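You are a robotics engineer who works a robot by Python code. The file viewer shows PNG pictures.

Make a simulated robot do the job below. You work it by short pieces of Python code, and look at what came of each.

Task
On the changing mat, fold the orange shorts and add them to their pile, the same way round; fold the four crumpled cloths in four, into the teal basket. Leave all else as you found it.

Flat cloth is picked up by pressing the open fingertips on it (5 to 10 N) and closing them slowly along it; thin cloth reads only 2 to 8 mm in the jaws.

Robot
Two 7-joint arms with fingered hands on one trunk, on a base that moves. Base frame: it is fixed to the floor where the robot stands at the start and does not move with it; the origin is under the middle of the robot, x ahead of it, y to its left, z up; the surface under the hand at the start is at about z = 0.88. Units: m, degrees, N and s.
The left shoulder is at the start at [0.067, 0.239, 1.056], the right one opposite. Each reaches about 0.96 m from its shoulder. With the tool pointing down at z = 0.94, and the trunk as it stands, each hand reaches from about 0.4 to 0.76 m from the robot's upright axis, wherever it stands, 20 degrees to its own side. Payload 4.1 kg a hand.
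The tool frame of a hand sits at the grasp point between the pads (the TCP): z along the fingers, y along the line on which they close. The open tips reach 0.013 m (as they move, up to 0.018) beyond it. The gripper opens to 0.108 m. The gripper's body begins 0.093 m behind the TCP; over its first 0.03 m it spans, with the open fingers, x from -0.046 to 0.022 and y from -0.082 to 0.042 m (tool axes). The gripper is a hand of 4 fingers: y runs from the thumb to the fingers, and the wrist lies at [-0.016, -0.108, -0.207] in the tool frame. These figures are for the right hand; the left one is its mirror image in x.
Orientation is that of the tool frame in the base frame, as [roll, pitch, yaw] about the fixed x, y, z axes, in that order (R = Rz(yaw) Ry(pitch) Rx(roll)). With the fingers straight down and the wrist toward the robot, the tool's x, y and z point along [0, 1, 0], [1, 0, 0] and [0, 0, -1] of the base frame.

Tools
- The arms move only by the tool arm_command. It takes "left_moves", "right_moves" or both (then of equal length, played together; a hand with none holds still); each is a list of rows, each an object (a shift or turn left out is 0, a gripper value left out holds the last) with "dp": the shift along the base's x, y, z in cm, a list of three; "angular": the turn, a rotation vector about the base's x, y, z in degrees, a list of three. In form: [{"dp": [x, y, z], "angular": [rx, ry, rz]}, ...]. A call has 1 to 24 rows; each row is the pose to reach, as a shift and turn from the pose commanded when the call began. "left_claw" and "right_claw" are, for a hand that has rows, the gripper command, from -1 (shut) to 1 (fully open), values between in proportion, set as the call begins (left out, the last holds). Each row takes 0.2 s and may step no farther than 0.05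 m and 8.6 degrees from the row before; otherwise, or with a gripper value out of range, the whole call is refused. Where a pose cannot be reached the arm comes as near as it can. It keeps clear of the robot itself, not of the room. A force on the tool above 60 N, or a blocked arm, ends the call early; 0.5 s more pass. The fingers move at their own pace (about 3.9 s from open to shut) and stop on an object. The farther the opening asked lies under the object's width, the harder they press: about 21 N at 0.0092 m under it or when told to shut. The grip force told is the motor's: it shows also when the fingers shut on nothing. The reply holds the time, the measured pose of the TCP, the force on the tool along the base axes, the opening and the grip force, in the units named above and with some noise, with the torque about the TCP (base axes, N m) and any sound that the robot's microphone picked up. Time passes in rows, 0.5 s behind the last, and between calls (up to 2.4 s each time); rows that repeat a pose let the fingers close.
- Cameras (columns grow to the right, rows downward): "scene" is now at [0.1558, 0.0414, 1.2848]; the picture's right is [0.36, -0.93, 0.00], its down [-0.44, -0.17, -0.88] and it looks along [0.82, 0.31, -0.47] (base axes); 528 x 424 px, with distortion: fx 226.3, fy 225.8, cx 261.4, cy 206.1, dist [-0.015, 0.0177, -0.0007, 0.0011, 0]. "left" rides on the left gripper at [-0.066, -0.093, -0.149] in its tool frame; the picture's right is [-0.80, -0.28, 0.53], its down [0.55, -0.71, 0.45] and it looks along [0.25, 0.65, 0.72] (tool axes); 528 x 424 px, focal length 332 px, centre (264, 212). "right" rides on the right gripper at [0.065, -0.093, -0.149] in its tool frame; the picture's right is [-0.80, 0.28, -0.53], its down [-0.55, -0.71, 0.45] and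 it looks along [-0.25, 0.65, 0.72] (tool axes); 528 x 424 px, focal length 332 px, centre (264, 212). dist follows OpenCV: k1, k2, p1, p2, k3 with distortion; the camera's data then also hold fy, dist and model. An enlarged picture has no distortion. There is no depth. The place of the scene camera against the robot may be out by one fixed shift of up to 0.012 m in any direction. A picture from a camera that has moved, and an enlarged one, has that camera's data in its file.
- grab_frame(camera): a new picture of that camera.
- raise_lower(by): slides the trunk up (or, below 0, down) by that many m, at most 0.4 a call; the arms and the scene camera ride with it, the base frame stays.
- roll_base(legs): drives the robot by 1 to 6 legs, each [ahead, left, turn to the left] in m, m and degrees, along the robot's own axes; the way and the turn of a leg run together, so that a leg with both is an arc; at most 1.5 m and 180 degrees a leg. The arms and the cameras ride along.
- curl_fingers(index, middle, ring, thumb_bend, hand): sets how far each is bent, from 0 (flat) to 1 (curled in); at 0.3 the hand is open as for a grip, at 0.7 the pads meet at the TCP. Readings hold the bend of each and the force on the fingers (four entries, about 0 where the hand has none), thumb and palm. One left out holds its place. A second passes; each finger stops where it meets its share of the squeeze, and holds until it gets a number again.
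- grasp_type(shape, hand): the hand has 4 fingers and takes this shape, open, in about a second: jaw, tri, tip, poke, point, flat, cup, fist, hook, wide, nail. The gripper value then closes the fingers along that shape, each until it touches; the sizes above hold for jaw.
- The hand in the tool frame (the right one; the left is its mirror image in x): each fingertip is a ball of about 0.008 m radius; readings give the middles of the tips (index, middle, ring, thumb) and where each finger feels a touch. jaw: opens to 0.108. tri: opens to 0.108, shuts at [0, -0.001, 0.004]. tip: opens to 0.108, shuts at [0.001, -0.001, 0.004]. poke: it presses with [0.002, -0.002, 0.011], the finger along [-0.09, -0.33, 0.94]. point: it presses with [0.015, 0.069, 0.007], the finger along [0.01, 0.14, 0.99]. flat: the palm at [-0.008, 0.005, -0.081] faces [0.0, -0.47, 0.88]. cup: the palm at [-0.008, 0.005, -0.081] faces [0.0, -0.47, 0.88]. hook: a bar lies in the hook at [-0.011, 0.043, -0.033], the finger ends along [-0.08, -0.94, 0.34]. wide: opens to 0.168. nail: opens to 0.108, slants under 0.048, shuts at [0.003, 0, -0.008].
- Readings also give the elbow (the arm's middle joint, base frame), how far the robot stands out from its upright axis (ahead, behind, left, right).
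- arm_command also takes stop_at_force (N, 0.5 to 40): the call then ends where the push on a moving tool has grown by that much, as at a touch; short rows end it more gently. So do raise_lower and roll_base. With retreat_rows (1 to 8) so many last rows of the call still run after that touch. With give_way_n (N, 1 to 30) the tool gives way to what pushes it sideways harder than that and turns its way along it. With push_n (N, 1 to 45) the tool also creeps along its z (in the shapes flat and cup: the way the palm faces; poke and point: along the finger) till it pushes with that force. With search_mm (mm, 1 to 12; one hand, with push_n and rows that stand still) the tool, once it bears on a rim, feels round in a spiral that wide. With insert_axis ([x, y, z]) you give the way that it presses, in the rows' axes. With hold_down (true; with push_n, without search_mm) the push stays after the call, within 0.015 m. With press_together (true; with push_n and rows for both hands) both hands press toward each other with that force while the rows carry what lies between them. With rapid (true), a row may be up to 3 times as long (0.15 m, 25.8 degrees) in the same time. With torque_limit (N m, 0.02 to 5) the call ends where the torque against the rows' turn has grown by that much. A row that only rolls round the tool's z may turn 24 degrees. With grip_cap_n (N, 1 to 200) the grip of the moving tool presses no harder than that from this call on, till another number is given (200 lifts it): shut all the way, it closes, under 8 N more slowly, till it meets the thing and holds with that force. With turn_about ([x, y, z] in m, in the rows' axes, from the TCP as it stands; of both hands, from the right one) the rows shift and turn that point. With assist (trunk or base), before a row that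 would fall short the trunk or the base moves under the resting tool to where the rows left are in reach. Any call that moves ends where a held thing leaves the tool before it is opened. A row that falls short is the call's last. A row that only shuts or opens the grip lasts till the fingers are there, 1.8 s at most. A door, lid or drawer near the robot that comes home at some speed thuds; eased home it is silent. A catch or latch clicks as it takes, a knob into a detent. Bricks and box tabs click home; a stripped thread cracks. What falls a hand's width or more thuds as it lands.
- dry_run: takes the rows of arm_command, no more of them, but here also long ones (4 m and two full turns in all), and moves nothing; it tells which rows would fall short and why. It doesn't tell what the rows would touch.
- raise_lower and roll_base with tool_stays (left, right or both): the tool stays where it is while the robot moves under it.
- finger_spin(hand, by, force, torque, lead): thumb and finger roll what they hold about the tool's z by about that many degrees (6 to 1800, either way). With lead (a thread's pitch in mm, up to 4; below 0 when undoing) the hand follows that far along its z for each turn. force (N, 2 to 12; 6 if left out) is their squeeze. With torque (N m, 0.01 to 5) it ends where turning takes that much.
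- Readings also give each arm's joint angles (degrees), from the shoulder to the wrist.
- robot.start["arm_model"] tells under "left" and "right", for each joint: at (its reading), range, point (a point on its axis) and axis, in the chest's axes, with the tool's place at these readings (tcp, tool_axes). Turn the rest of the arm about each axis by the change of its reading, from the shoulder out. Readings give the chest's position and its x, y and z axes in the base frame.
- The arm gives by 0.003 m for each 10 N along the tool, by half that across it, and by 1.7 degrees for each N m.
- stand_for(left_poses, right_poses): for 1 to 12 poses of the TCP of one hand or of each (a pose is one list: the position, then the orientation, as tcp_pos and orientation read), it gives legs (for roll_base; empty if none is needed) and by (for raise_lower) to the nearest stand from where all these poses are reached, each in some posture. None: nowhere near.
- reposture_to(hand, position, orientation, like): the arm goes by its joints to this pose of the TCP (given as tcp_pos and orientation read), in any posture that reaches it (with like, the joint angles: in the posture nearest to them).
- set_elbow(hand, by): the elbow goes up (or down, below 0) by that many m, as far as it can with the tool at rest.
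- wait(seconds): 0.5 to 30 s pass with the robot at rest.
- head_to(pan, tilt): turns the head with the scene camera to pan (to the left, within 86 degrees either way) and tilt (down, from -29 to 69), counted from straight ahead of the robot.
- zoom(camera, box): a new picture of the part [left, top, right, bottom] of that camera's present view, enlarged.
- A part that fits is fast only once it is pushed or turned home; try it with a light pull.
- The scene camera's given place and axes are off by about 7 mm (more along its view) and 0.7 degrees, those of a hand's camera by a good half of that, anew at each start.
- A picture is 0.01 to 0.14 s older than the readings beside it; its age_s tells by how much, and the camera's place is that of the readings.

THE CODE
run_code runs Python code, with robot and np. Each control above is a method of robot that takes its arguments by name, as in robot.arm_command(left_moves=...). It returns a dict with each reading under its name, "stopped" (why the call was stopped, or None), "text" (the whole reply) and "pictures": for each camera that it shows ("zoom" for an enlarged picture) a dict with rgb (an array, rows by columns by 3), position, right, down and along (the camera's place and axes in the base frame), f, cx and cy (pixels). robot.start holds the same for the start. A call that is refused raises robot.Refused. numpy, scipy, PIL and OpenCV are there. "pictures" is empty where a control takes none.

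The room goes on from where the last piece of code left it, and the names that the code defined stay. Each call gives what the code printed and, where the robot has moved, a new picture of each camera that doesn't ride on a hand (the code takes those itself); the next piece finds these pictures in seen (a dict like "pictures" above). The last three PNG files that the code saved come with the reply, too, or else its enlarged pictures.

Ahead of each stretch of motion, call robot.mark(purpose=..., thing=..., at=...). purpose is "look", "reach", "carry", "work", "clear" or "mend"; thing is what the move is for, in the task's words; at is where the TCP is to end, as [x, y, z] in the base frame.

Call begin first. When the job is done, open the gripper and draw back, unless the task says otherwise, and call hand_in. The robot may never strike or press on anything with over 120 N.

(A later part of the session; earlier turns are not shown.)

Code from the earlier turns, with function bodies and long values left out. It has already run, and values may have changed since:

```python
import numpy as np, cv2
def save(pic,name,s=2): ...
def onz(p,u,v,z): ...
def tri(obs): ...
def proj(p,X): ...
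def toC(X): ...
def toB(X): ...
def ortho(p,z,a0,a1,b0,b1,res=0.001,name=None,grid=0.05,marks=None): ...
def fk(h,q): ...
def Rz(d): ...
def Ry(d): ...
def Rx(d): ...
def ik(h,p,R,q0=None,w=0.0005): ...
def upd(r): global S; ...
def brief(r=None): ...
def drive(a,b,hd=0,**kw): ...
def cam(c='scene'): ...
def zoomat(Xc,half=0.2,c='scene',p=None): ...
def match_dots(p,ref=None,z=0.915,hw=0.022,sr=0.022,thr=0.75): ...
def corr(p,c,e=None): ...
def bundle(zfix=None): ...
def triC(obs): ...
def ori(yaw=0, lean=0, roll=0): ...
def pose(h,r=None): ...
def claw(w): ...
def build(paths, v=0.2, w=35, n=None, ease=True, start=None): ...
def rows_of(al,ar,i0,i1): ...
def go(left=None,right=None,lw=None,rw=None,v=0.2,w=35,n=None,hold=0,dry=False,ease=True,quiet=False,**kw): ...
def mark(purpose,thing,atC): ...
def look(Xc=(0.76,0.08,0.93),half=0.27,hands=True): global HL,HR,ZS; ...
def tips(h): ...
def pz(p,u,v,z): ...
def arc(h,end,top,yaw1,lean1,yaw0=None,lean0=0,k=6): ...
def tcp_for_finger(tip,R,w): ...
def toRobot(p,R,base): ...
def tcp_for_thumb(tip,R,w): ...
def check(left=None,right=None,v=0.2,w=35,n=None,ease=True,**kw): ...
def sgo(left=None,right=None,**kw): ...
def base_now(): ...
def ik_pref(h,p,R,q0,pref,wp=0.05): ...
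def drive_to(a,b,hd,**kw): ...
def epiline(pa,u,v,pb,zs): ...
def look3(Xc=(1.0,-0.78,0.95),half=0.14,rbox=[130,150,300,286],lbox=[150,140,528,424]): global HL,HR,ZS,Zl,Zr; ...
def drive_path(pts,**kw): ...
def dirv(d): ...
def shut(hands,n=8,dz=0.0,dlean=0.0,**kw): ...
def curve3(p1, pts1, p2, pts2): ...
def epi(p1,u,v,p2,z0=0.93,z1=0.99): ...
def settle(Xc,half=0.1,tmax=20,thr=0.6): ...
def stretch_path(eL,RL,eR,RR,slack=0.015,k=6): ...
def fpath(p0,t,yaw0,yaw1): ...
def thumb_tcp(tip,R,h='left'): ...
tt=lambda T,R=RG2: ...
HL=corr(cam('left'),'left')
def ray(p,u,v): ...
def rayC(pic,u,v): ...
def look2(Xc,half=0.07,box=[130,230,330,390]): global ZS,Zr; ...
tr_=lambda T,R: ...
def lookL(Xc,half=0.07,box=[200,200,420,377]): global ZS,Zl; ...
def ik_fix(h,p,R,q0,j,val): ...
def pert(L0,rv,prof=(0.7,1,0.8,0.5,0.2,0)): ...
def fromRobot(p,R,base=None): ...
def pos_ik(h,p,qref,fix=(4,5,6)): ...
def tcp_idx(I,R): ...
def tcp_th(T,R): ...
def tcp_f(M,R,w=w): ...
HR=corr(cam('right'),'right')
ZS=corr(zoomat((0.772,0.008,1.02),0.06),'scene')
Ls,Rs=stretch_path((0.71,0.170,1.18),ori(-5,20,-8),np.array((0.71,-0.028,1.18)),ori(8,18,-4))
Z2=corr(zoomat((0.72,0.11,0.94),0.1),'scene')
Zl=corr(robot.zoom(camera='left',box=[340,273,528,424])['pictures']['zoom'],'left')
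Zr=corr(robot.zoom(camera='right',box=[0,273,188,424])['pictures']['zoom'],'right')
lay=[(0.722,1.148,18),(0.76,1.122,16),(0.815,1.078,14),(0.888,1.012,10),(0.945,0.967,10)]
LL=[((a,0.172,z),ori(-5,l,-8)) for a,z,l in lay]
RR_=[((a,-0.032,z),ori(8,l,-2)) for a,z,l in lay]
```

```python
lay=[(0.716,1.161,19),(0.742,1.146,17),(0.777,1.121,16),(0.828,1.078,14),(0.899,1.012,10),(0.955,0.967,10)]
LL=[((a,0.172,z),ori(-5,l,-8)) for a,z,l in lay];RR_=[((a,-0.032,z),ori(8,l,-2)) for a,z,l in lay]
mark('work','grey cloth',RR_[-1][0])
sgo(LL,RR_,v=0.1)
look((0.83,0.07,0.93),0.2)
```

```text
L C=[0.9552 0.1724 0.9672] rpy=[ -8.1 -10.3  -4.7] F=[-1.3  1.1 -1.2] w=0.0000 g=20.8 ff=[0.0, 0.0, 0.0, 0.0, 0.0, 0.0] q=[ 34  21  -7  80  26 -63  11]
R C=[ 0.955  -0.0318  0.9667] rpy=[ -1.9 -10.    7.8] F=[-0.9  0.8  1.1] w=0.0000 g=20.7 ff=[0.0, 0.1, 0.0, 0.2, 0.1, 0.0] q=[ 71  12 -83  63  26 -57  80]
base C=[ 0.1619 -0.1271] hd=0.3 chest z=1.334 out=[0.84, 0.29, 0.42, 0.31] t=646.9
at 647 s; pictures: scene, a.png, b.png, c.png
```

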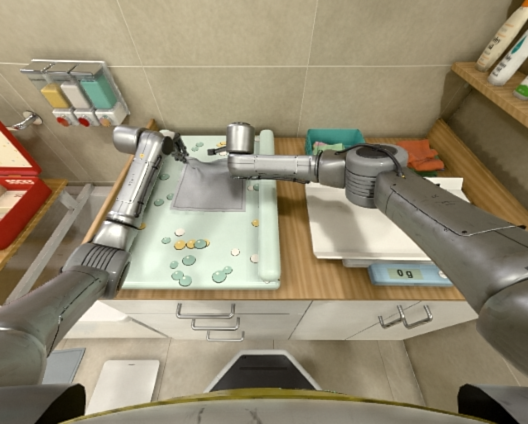

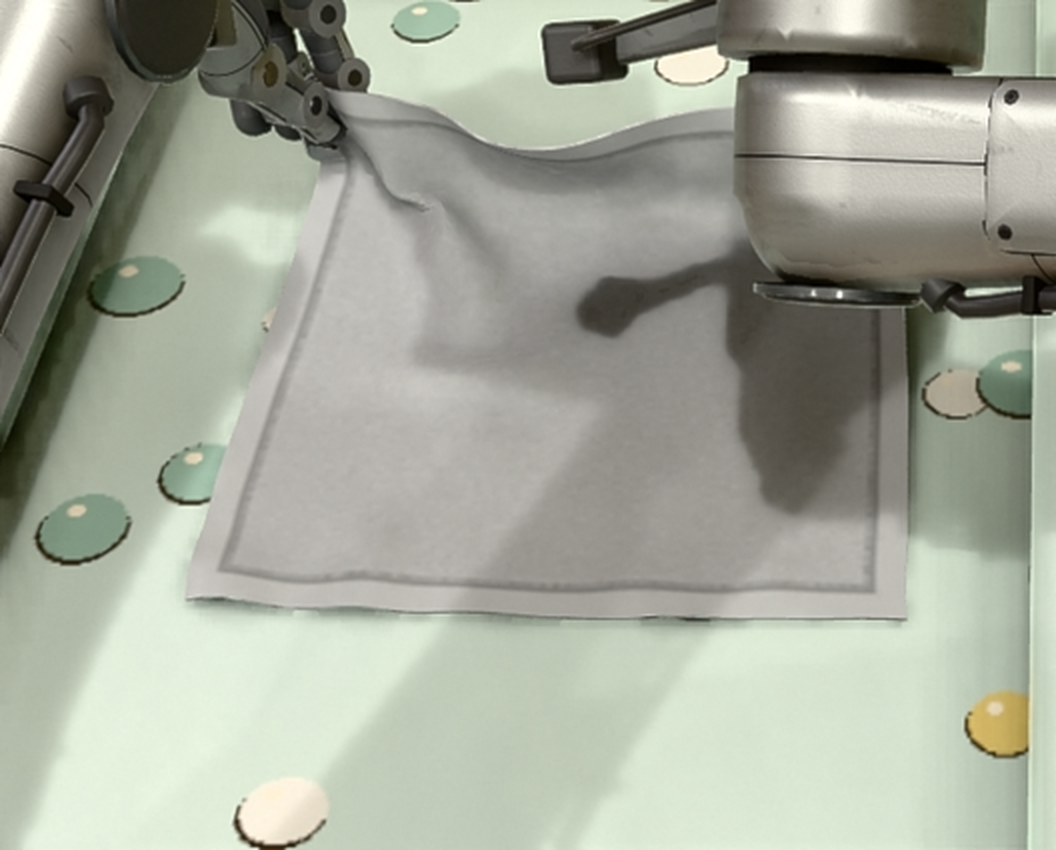

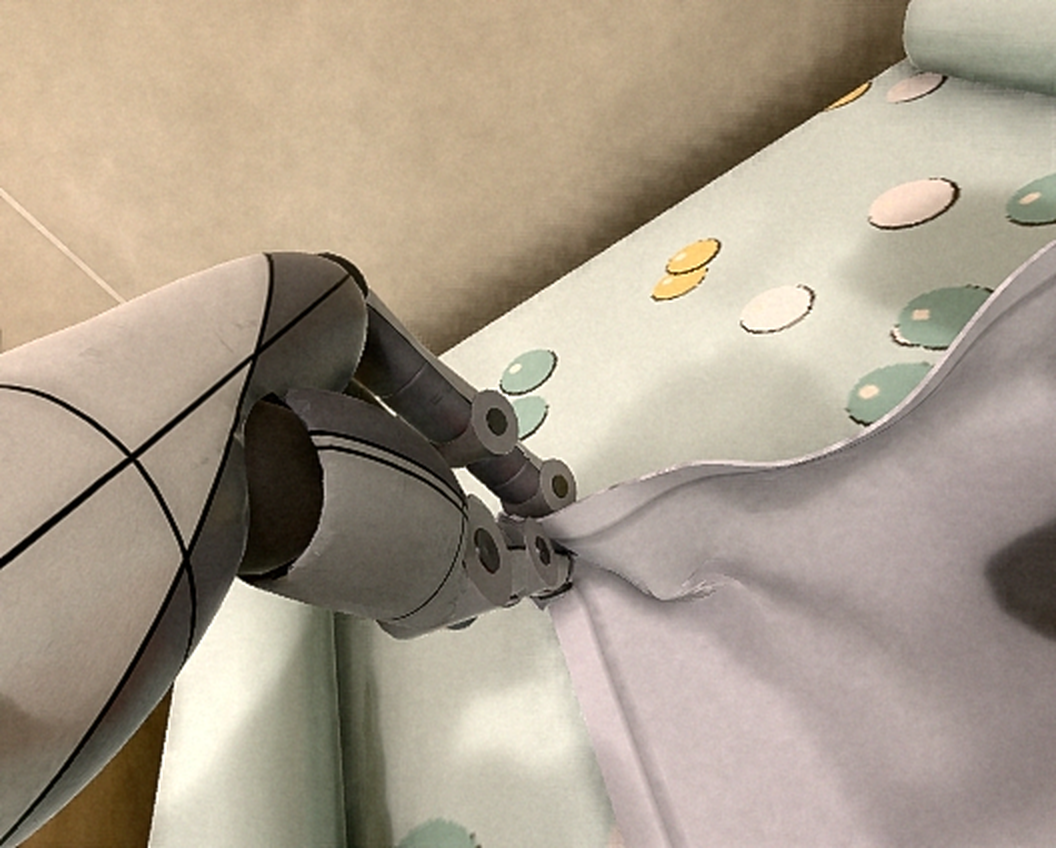

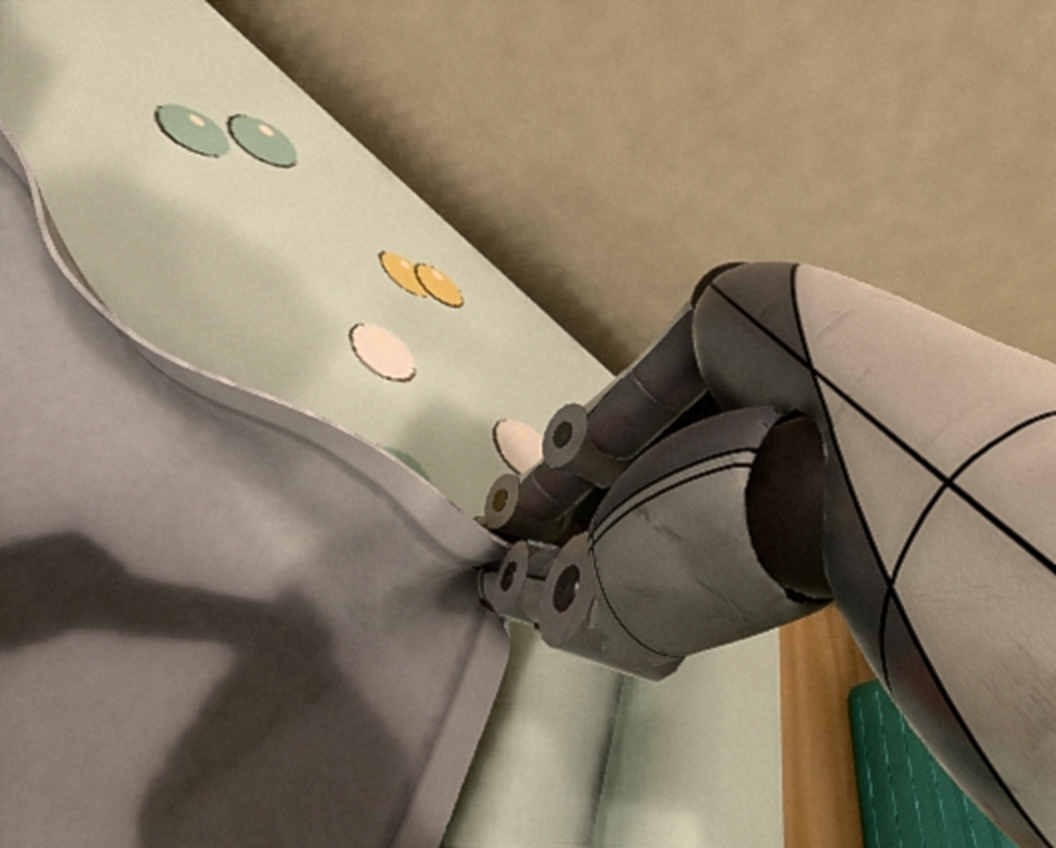

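```python
cl=pz(ZS,187,598,0.919);cr=pz(ZS,906,618,0.919)
print(cl,cr,np.linalg.norm(cl-cr))
print('left edge',pz(ZS,265,345,0.919),pz(ZS,225,470,0.919),'right edge',pz(ZS,908,320,0.919),pz(ZS,908,470,0.919))
Zl=corr(robot.zoom(camera='left',box=[220,215,340,311])['pictures']['zoom'],'left');save(Zl,'b.png')
Zr=corr(robot.zoom(camera='right',box=[190,230,310,326])['pictures']['zoom'],'right');save(Zr,'c.png')
Z2=corr(zoomat((0.955,0.172,0.967),0.05),'scene');save(Z2,'a.png')
```

```text
[0.7554 0.1879 0.919 ] [ 0.7477 -0.065   0.919 ] 0.2529272553361918
left edge [0.8781 0.189  0.919 ] [0.8146 0.189  0.919 ] right edge [ 0.8925 -0.0588  0.919 ] [ 0.8155 -0.0625  0.919 ]
at 647 s; pictures: b.png, c.png, a.png
```

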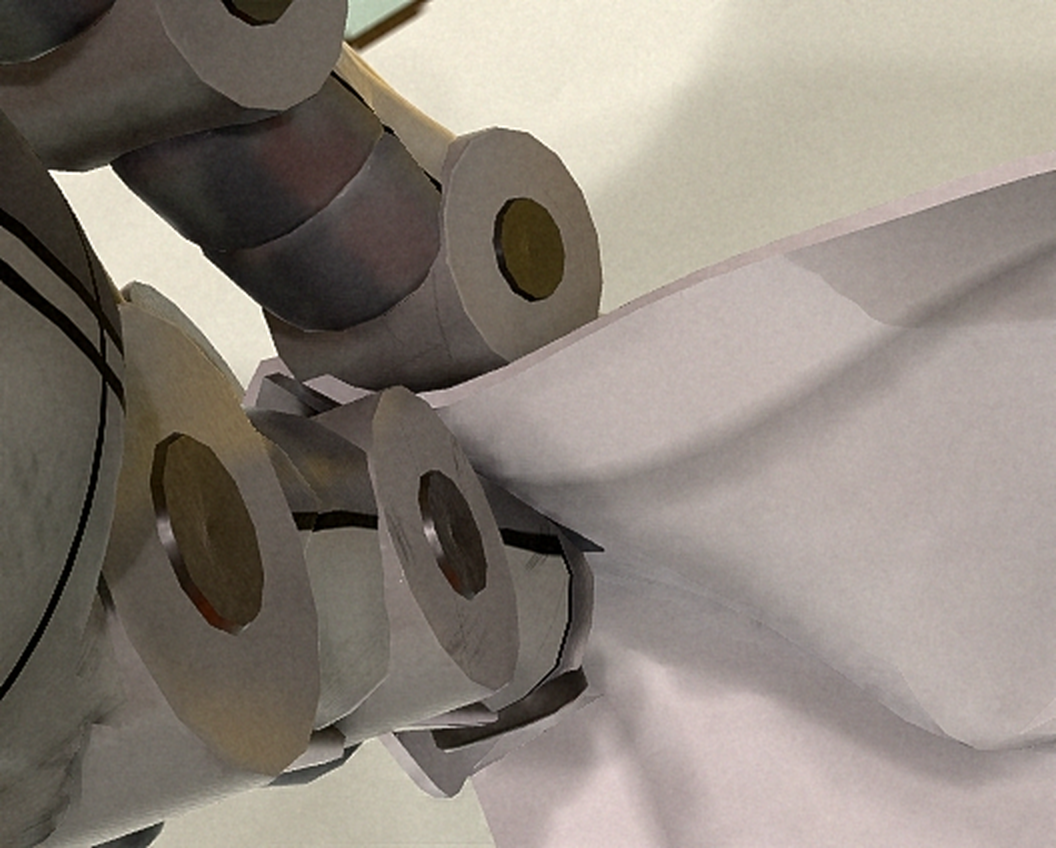

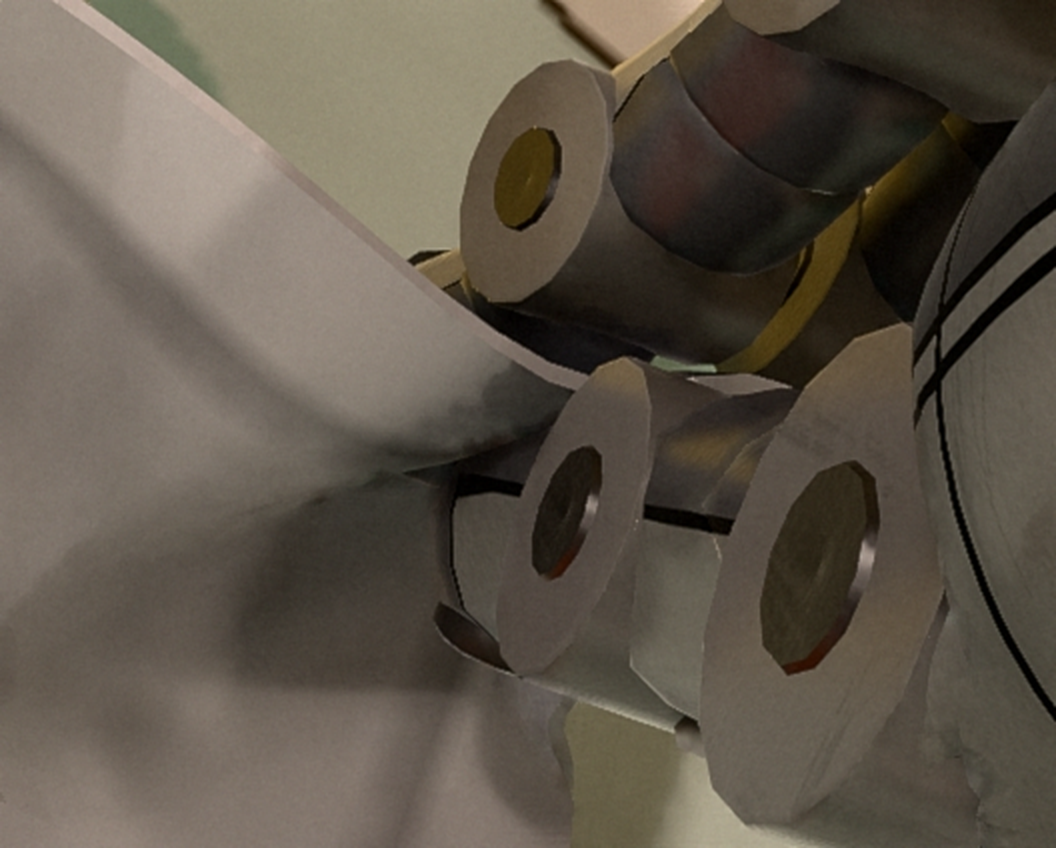

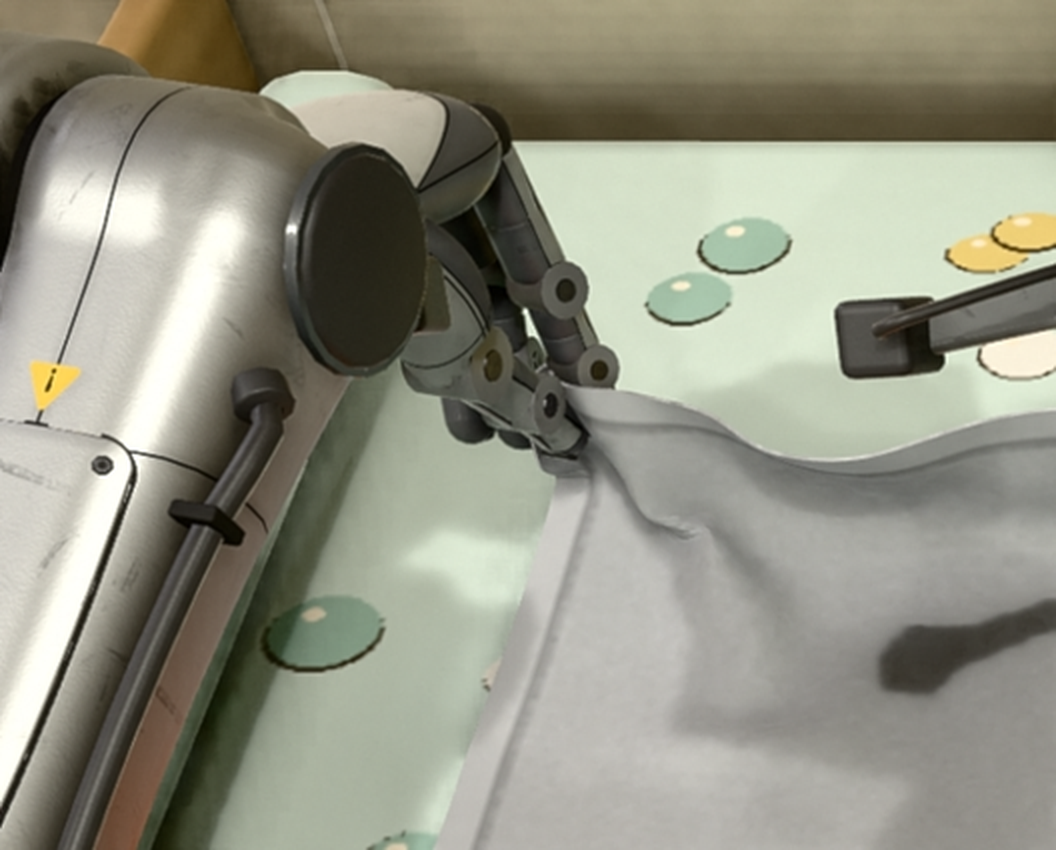

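```python
e=(cl-cr)/np.linalg.norm(cl-cr);n_=np.array([e[1],-e[0],0])
tl=cl-0.021*e+0.019*n_;tr=cr+0.025*e+0.021*n_
pl,_=pose('left');pr,_=pose('right')
fr=[(0.2,0.973,12),(0.5,0.975,17),(0.8,0.969,23),(1,0.939,28)]
FL=[(np.r_[(pl+(tl-pl)*s)[:2],z],ori(-5-2*s,l,-8)) for s,z,l in fr]
FR=[(np.r_[(pr+(tr-pr)*s)[:2],z],ori(8-2*s,l,-2)) for s,z,l in fr]
print(FL[-1][0],FR[-1][0])
mark('work','grey cloth',FR[-1][0])
sgo(FL,FR,v=0.09)
look((0.81,0.065,0.93),0.19)
```

```text
[0.7738 0.1663 0.939 ] [ 0.7694 -0.0406  0.939 ]
L C=[0.7731 0.1667 0.9382] rpy=[ -7.6 -27.8  -7.3] F=[-0.   0.4  0.1] w=0.0000 g=21.0 ff=[0.0, 0.1, 0.0, 0.1, 0.1, 0.0] q=[  0  17  -4 116  21 -48   5]
R C=[ 0.7686 -0.0405  0.9393] rpy=[ -2.3 -27.9   6.5] F=[-1.6  1.9  1. ] w=0.0000 g=21.3 ff=[0.0, 0.0, 0.1, 0.0, 0.0, 0.1] q=[ 56  18 -94  97 -12 -86 104]
base C=[ 0.1619 -0.1271] hd=0.3 chest z=1.334 out=[0.64, 0.29, 0.42, 0.34] t=649.8
at 650 s; pictures: scene, a.png, b.png, c.png
```

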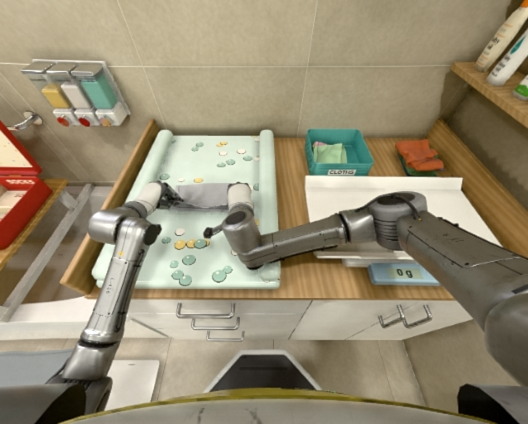

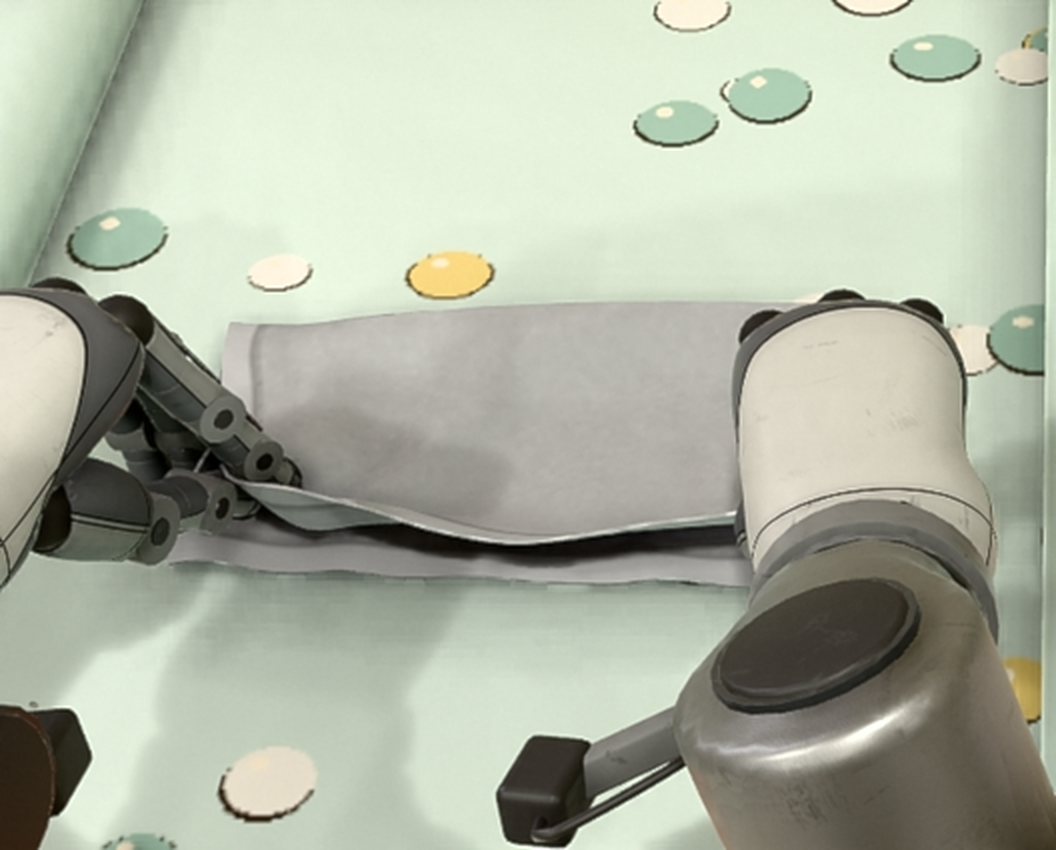

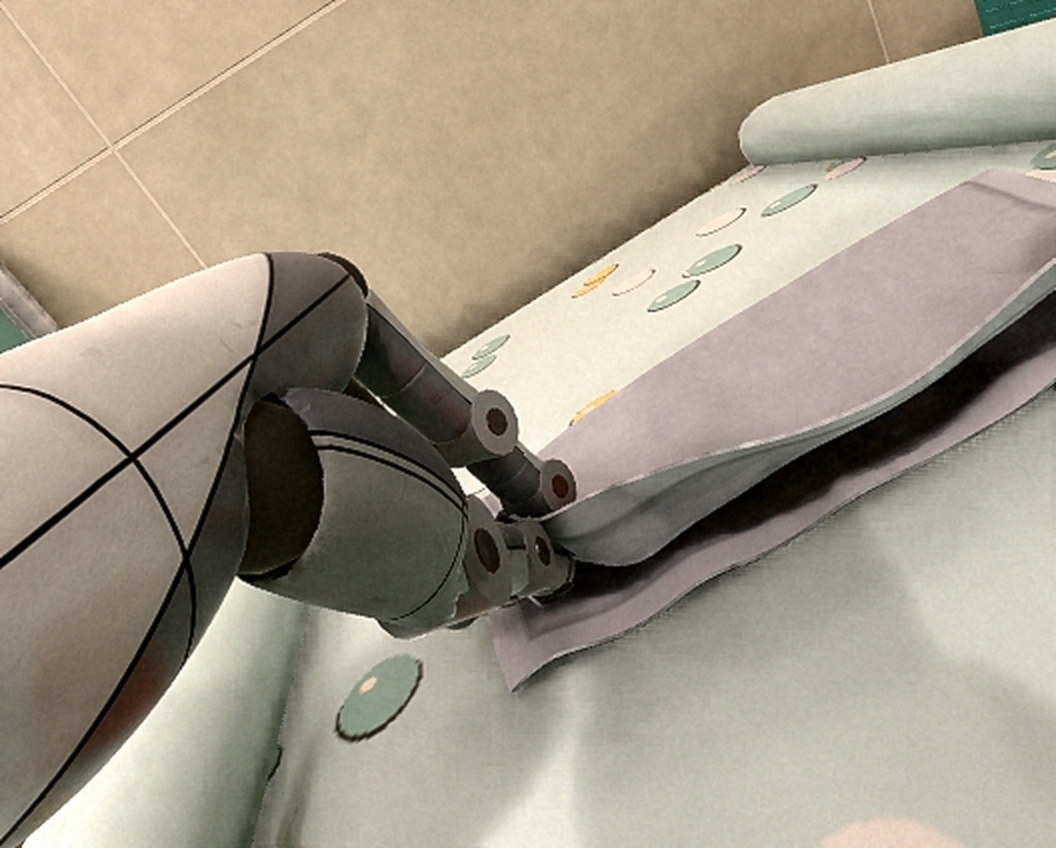

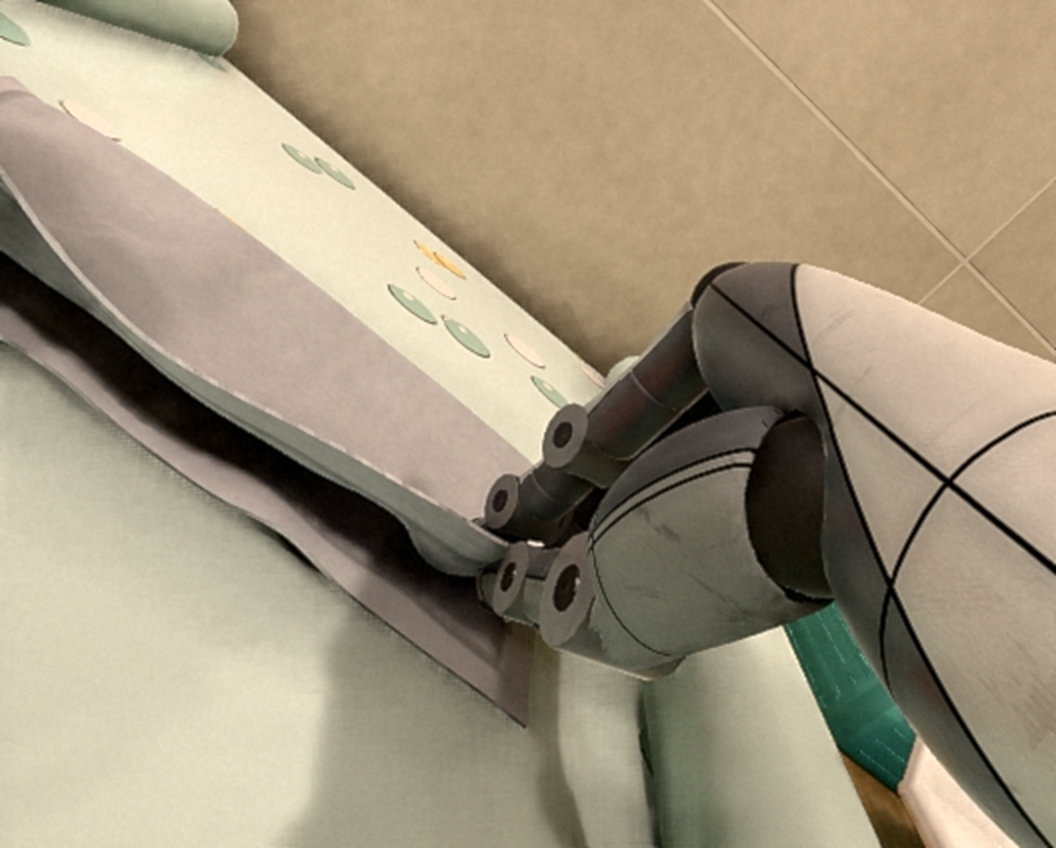

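```python
pl,Rl=pose('left');pr,Rr=pose('right')
off=[(-0.006,0,0.001),(-0.016,0,0.004),(-0.036,0,0.02)]
mark('clear','grey cloth',pr+off[-1])
sgo([(pl+o,Rl) for o in off],[(pr+o,Rr) for o in off],lw=0.025,rw=0.025,n=9)
look((0.81,0.065,0.93),0.19)
```

```text
L C=[0.7378 0.1668 0.9583] rpy=[ -7.7 -27.8  -7.2] F=[0.4 0.  0.9] w=0.0268 g=0.0 ff=[0.0, 0.0, 0.0, 0.0, 0.1, 0.0] q=[ -4  18  -4 123  20 -51   7]
R C=[ 0.7328 -0.0411  0.9591] rpy=[ -2.3 -27.9   6.5] F=[-2.9  0.8  1.1] w=0.0266 g=0.0 ff=[0.1, 0.1, 0.1, 0.0, 0.0, 0.0] q=[ 55  19 -94 105 -13 -92 102]
base C=[ 0.1619 -0.1271] hd=0.3 chest z=1.335 out=[0.62, 0.29, 0.42, 0.34] t=652.2
at 652 s; pictures: scene, a.png, b.png, c.png
```

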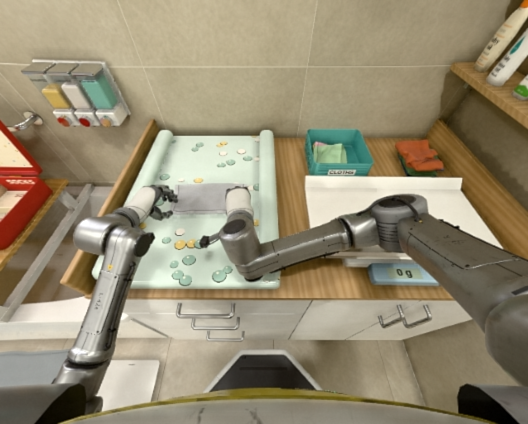

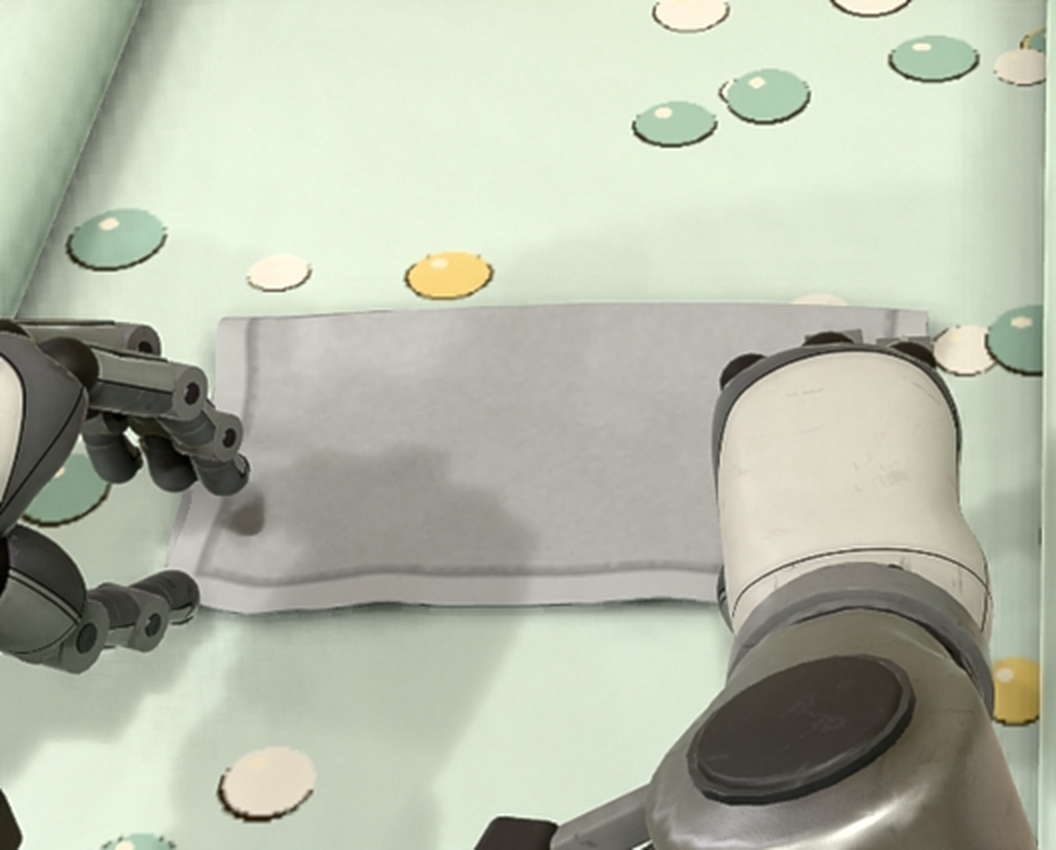

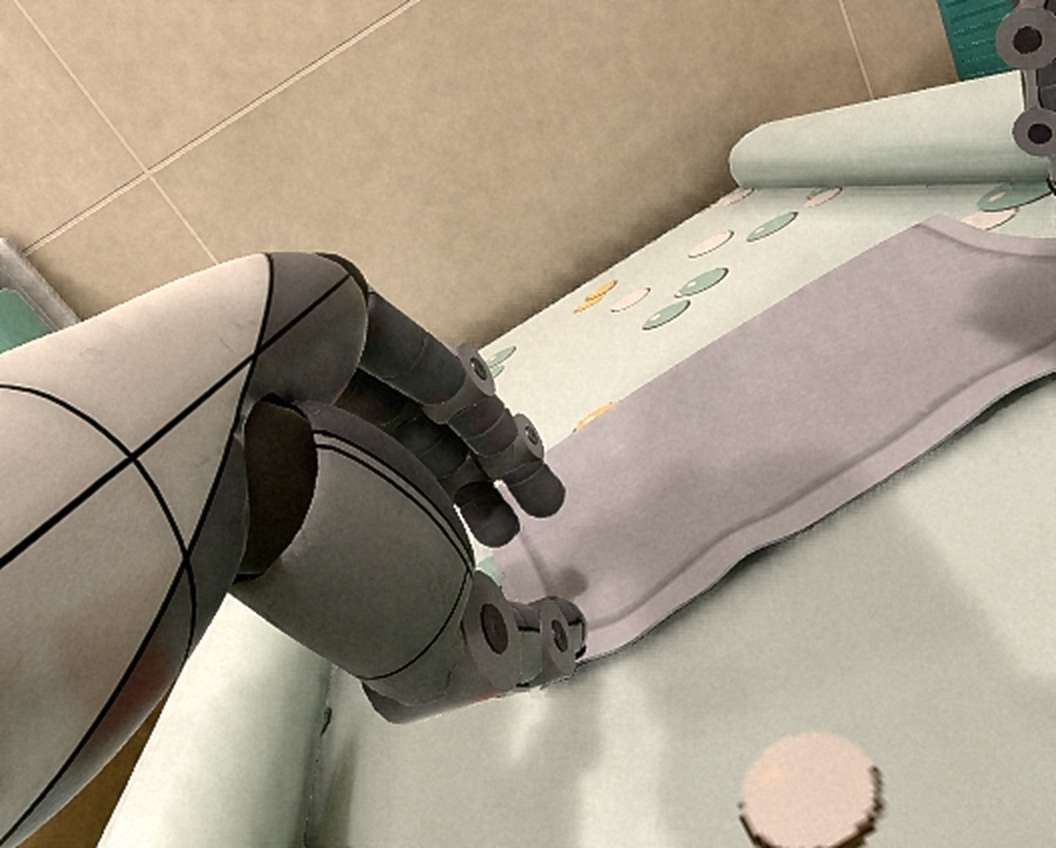

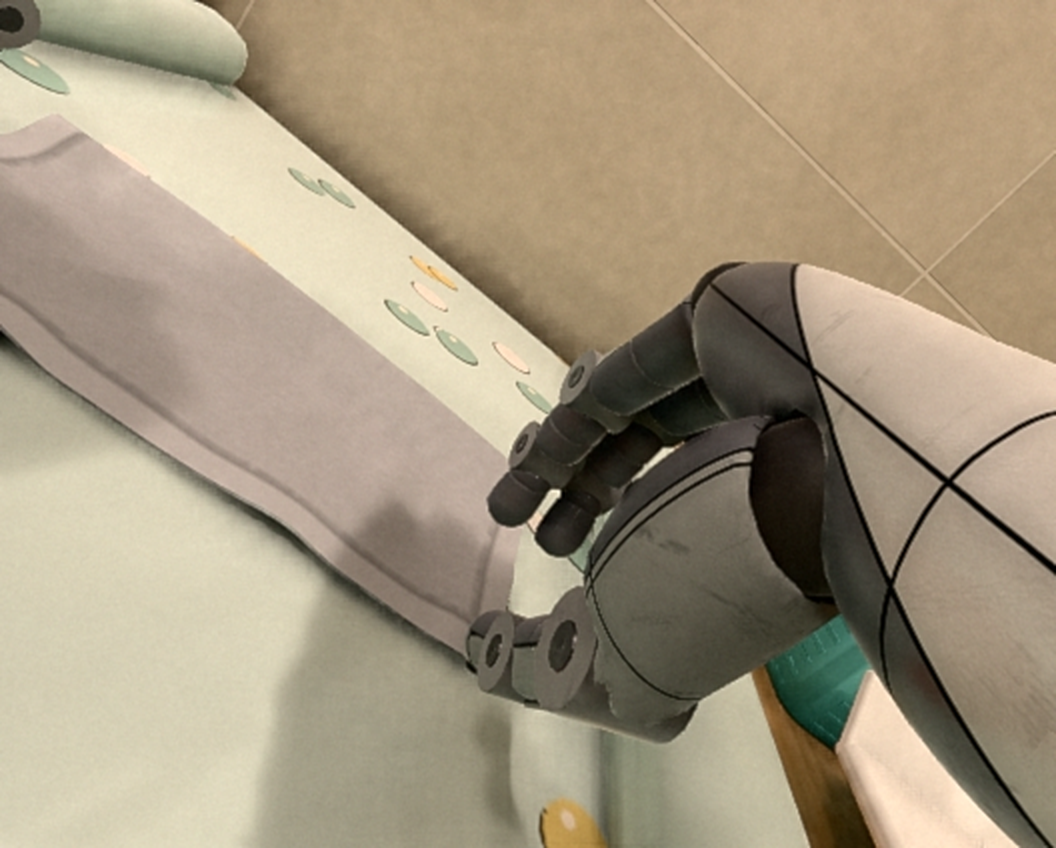

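```python
for nme,uv in [('near L',(200,605)),('near',(250,613)),('near',(350,605)),('near',(500,601)),('near',(715,601)),('left',(168,560)),('left',(190,495))]: print(nme,pz(ZS,*uv,0.922))
for nme,uv in [('far L',(220,319)),('far',(550,303)),('far R',(927,311))]: print(nme,pz(ZS,*uv,0.928))
print('R',[pz(HR,*uv,0.922) for uv in [(465,655),(380,603),(300,548),(510,608),(520,530)]])
print('L',[pz(HL,*uv,0.922) for uv in [(585,662),(640,637),(745,555),(505,595)]])
print(triC([(ZS,927,311),(HL,935,214)]),triC([(ZS,220,319),(HR,58,114)]))
Zl=corr(robot.zoom(camera='left',box=[230,250,400,387])['pictures']['zoom'],'left');save(Zl,'b.png')
Zr=corr(robot.zoom(camera='right',box=[140,240,310,377])['pictures']['zoom'],'right');save(Zr,'c.png')
```

```text
near L [0.735  0.1714 0.922 ]
near [0.7317 0.154  0.922 ]
near [0.7351 0.1214 0.922 ]
near [0.737  0.0718 0.922 ]
near [0.7373 0.0002 0.922 ]
left [0.7537 0.1868 0.922 ]
left [0.782  0.1865 0.922 ]
far L [0.8599 0.193  0.928 ]
far [0.8684 0.0736 0.928 ]
far R [ 0.8649 -0.0652  0.928 ]
R [array([ 0.7373, -0.0492,  0.922 ]), array([ 0.7343, -0.0178,  0.922 ]), array([0.7339, 0.0104, 0.922 ]), array([ 0.7734, -0.0626,  0.922 ]), array([ 0.8283, -0.0615,  0.922 ])]
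L [array([0.7326, 0.1708, 0.922 ]), array([0.7295, 0.1528, 0.922 ]), array([0.7362, 0.1135, 0.922 ]), array([0.7864, 0.1906, 0.922 ])]
(array([ 0.8683, -0.0648,  0.9245]), array([0.0001, 0.0001])) (array([0.8568, 0.192 , 0.9309]), array([0.0006, 0.0006]))
at 652 s; pictures: b.png, c.png
```

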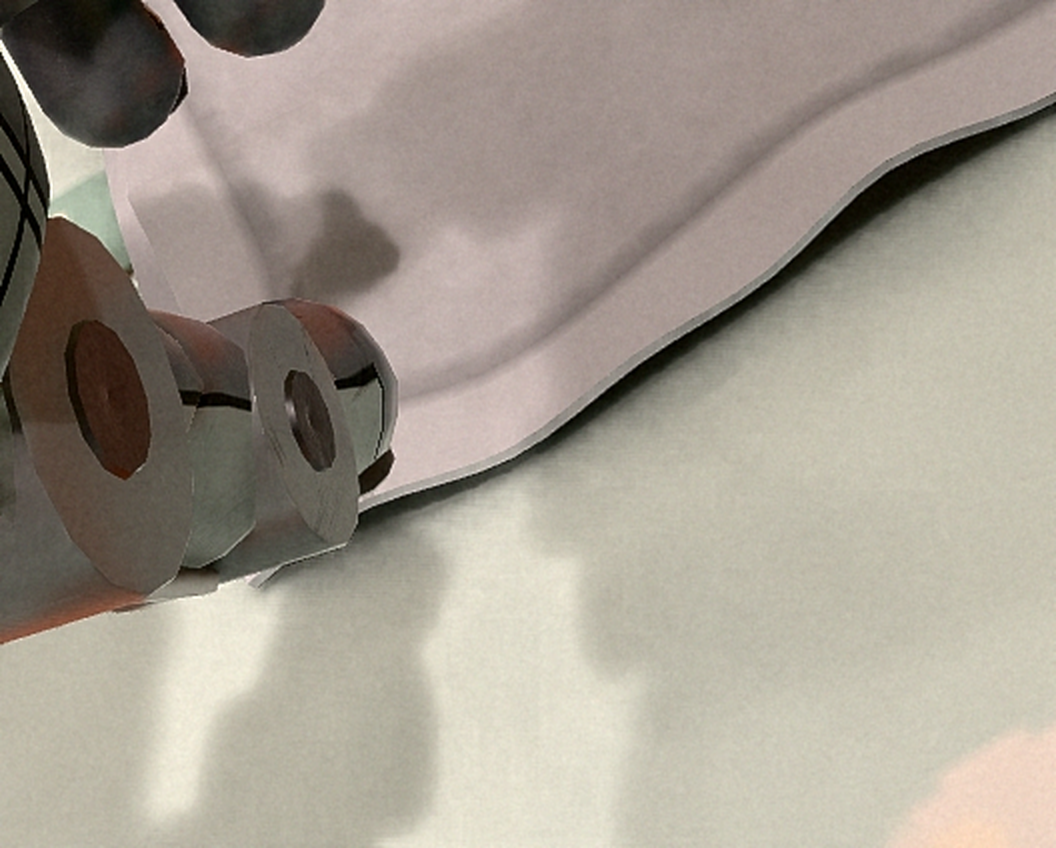

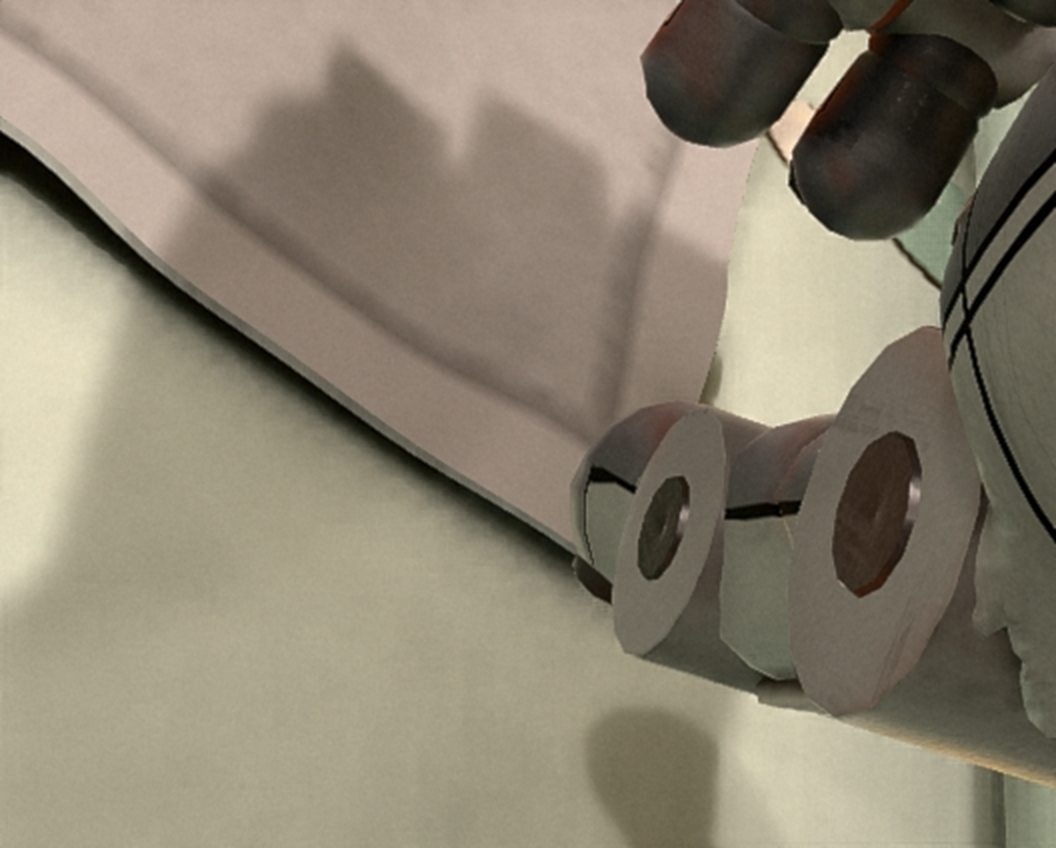

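```python
ctr=np.array([0.803,0.0625,0.955]);Rc=ori(91,0.8)
Lp=[((0.728,0.185,0.99),ori(-8,24,-11)),((0.73,0.215,1.025),ori(-10,18,-17)),((0.733,0.243,1.05),ori(-11,12,-22)),((0.735,0.255,1.06),ori(-12,10,-25))]
Rp=[((0.728,-0.028,0.985),ori(12,24)),((0.752,0.008,0.995),ori(40,14)),((0.787,0.05,0.98),ori(76,5)),(ctr,Rc)]
mark('reach','grey cloth',(0.803,0.0625,0.9256))
sgo(Lp,Rp,rw=0.065,v=0.15,w=35)
print(tips('right'))
look((0.80,0.065,0.93),0.19)
```

```text
L C=[0.7352 0.2549 1.0607] rpy=[-25.  -10.4 -12.1] F=[-1.3  1.4  0.1] w=0.0268 g=0.1 ff=[0.0, 0.0, 0.1, 0.1, 0.0, 0.0] q=[  8  44  11 118  69 -74  13]
R C=[0.8034 0.0628 0.9549] rpy=[ 0.2 -0.9 91. ] F=[-1.6 -0.8  2.9] w=0.0631 g=0.2 ff=[0.0, 0.0, 0.1, 0.1, 0.0, 0.1] q=[ 102    2 -146   63   47   30   67]
base C=[ 0.1619 -0.1272] hd=0.3 chest z=1.335 out=[0.71, 0.29, 0.59, 0.32] t=655.6
[[0.7938 0.1033 0.9524]
 [0.8127 0.1036 0.951 ]
 [0.8308 0.1031 0.9561]
 [0.8077 0.0227 0.9513]]
at 656 s; pictures: scene, a.png, b.png, c.png
```

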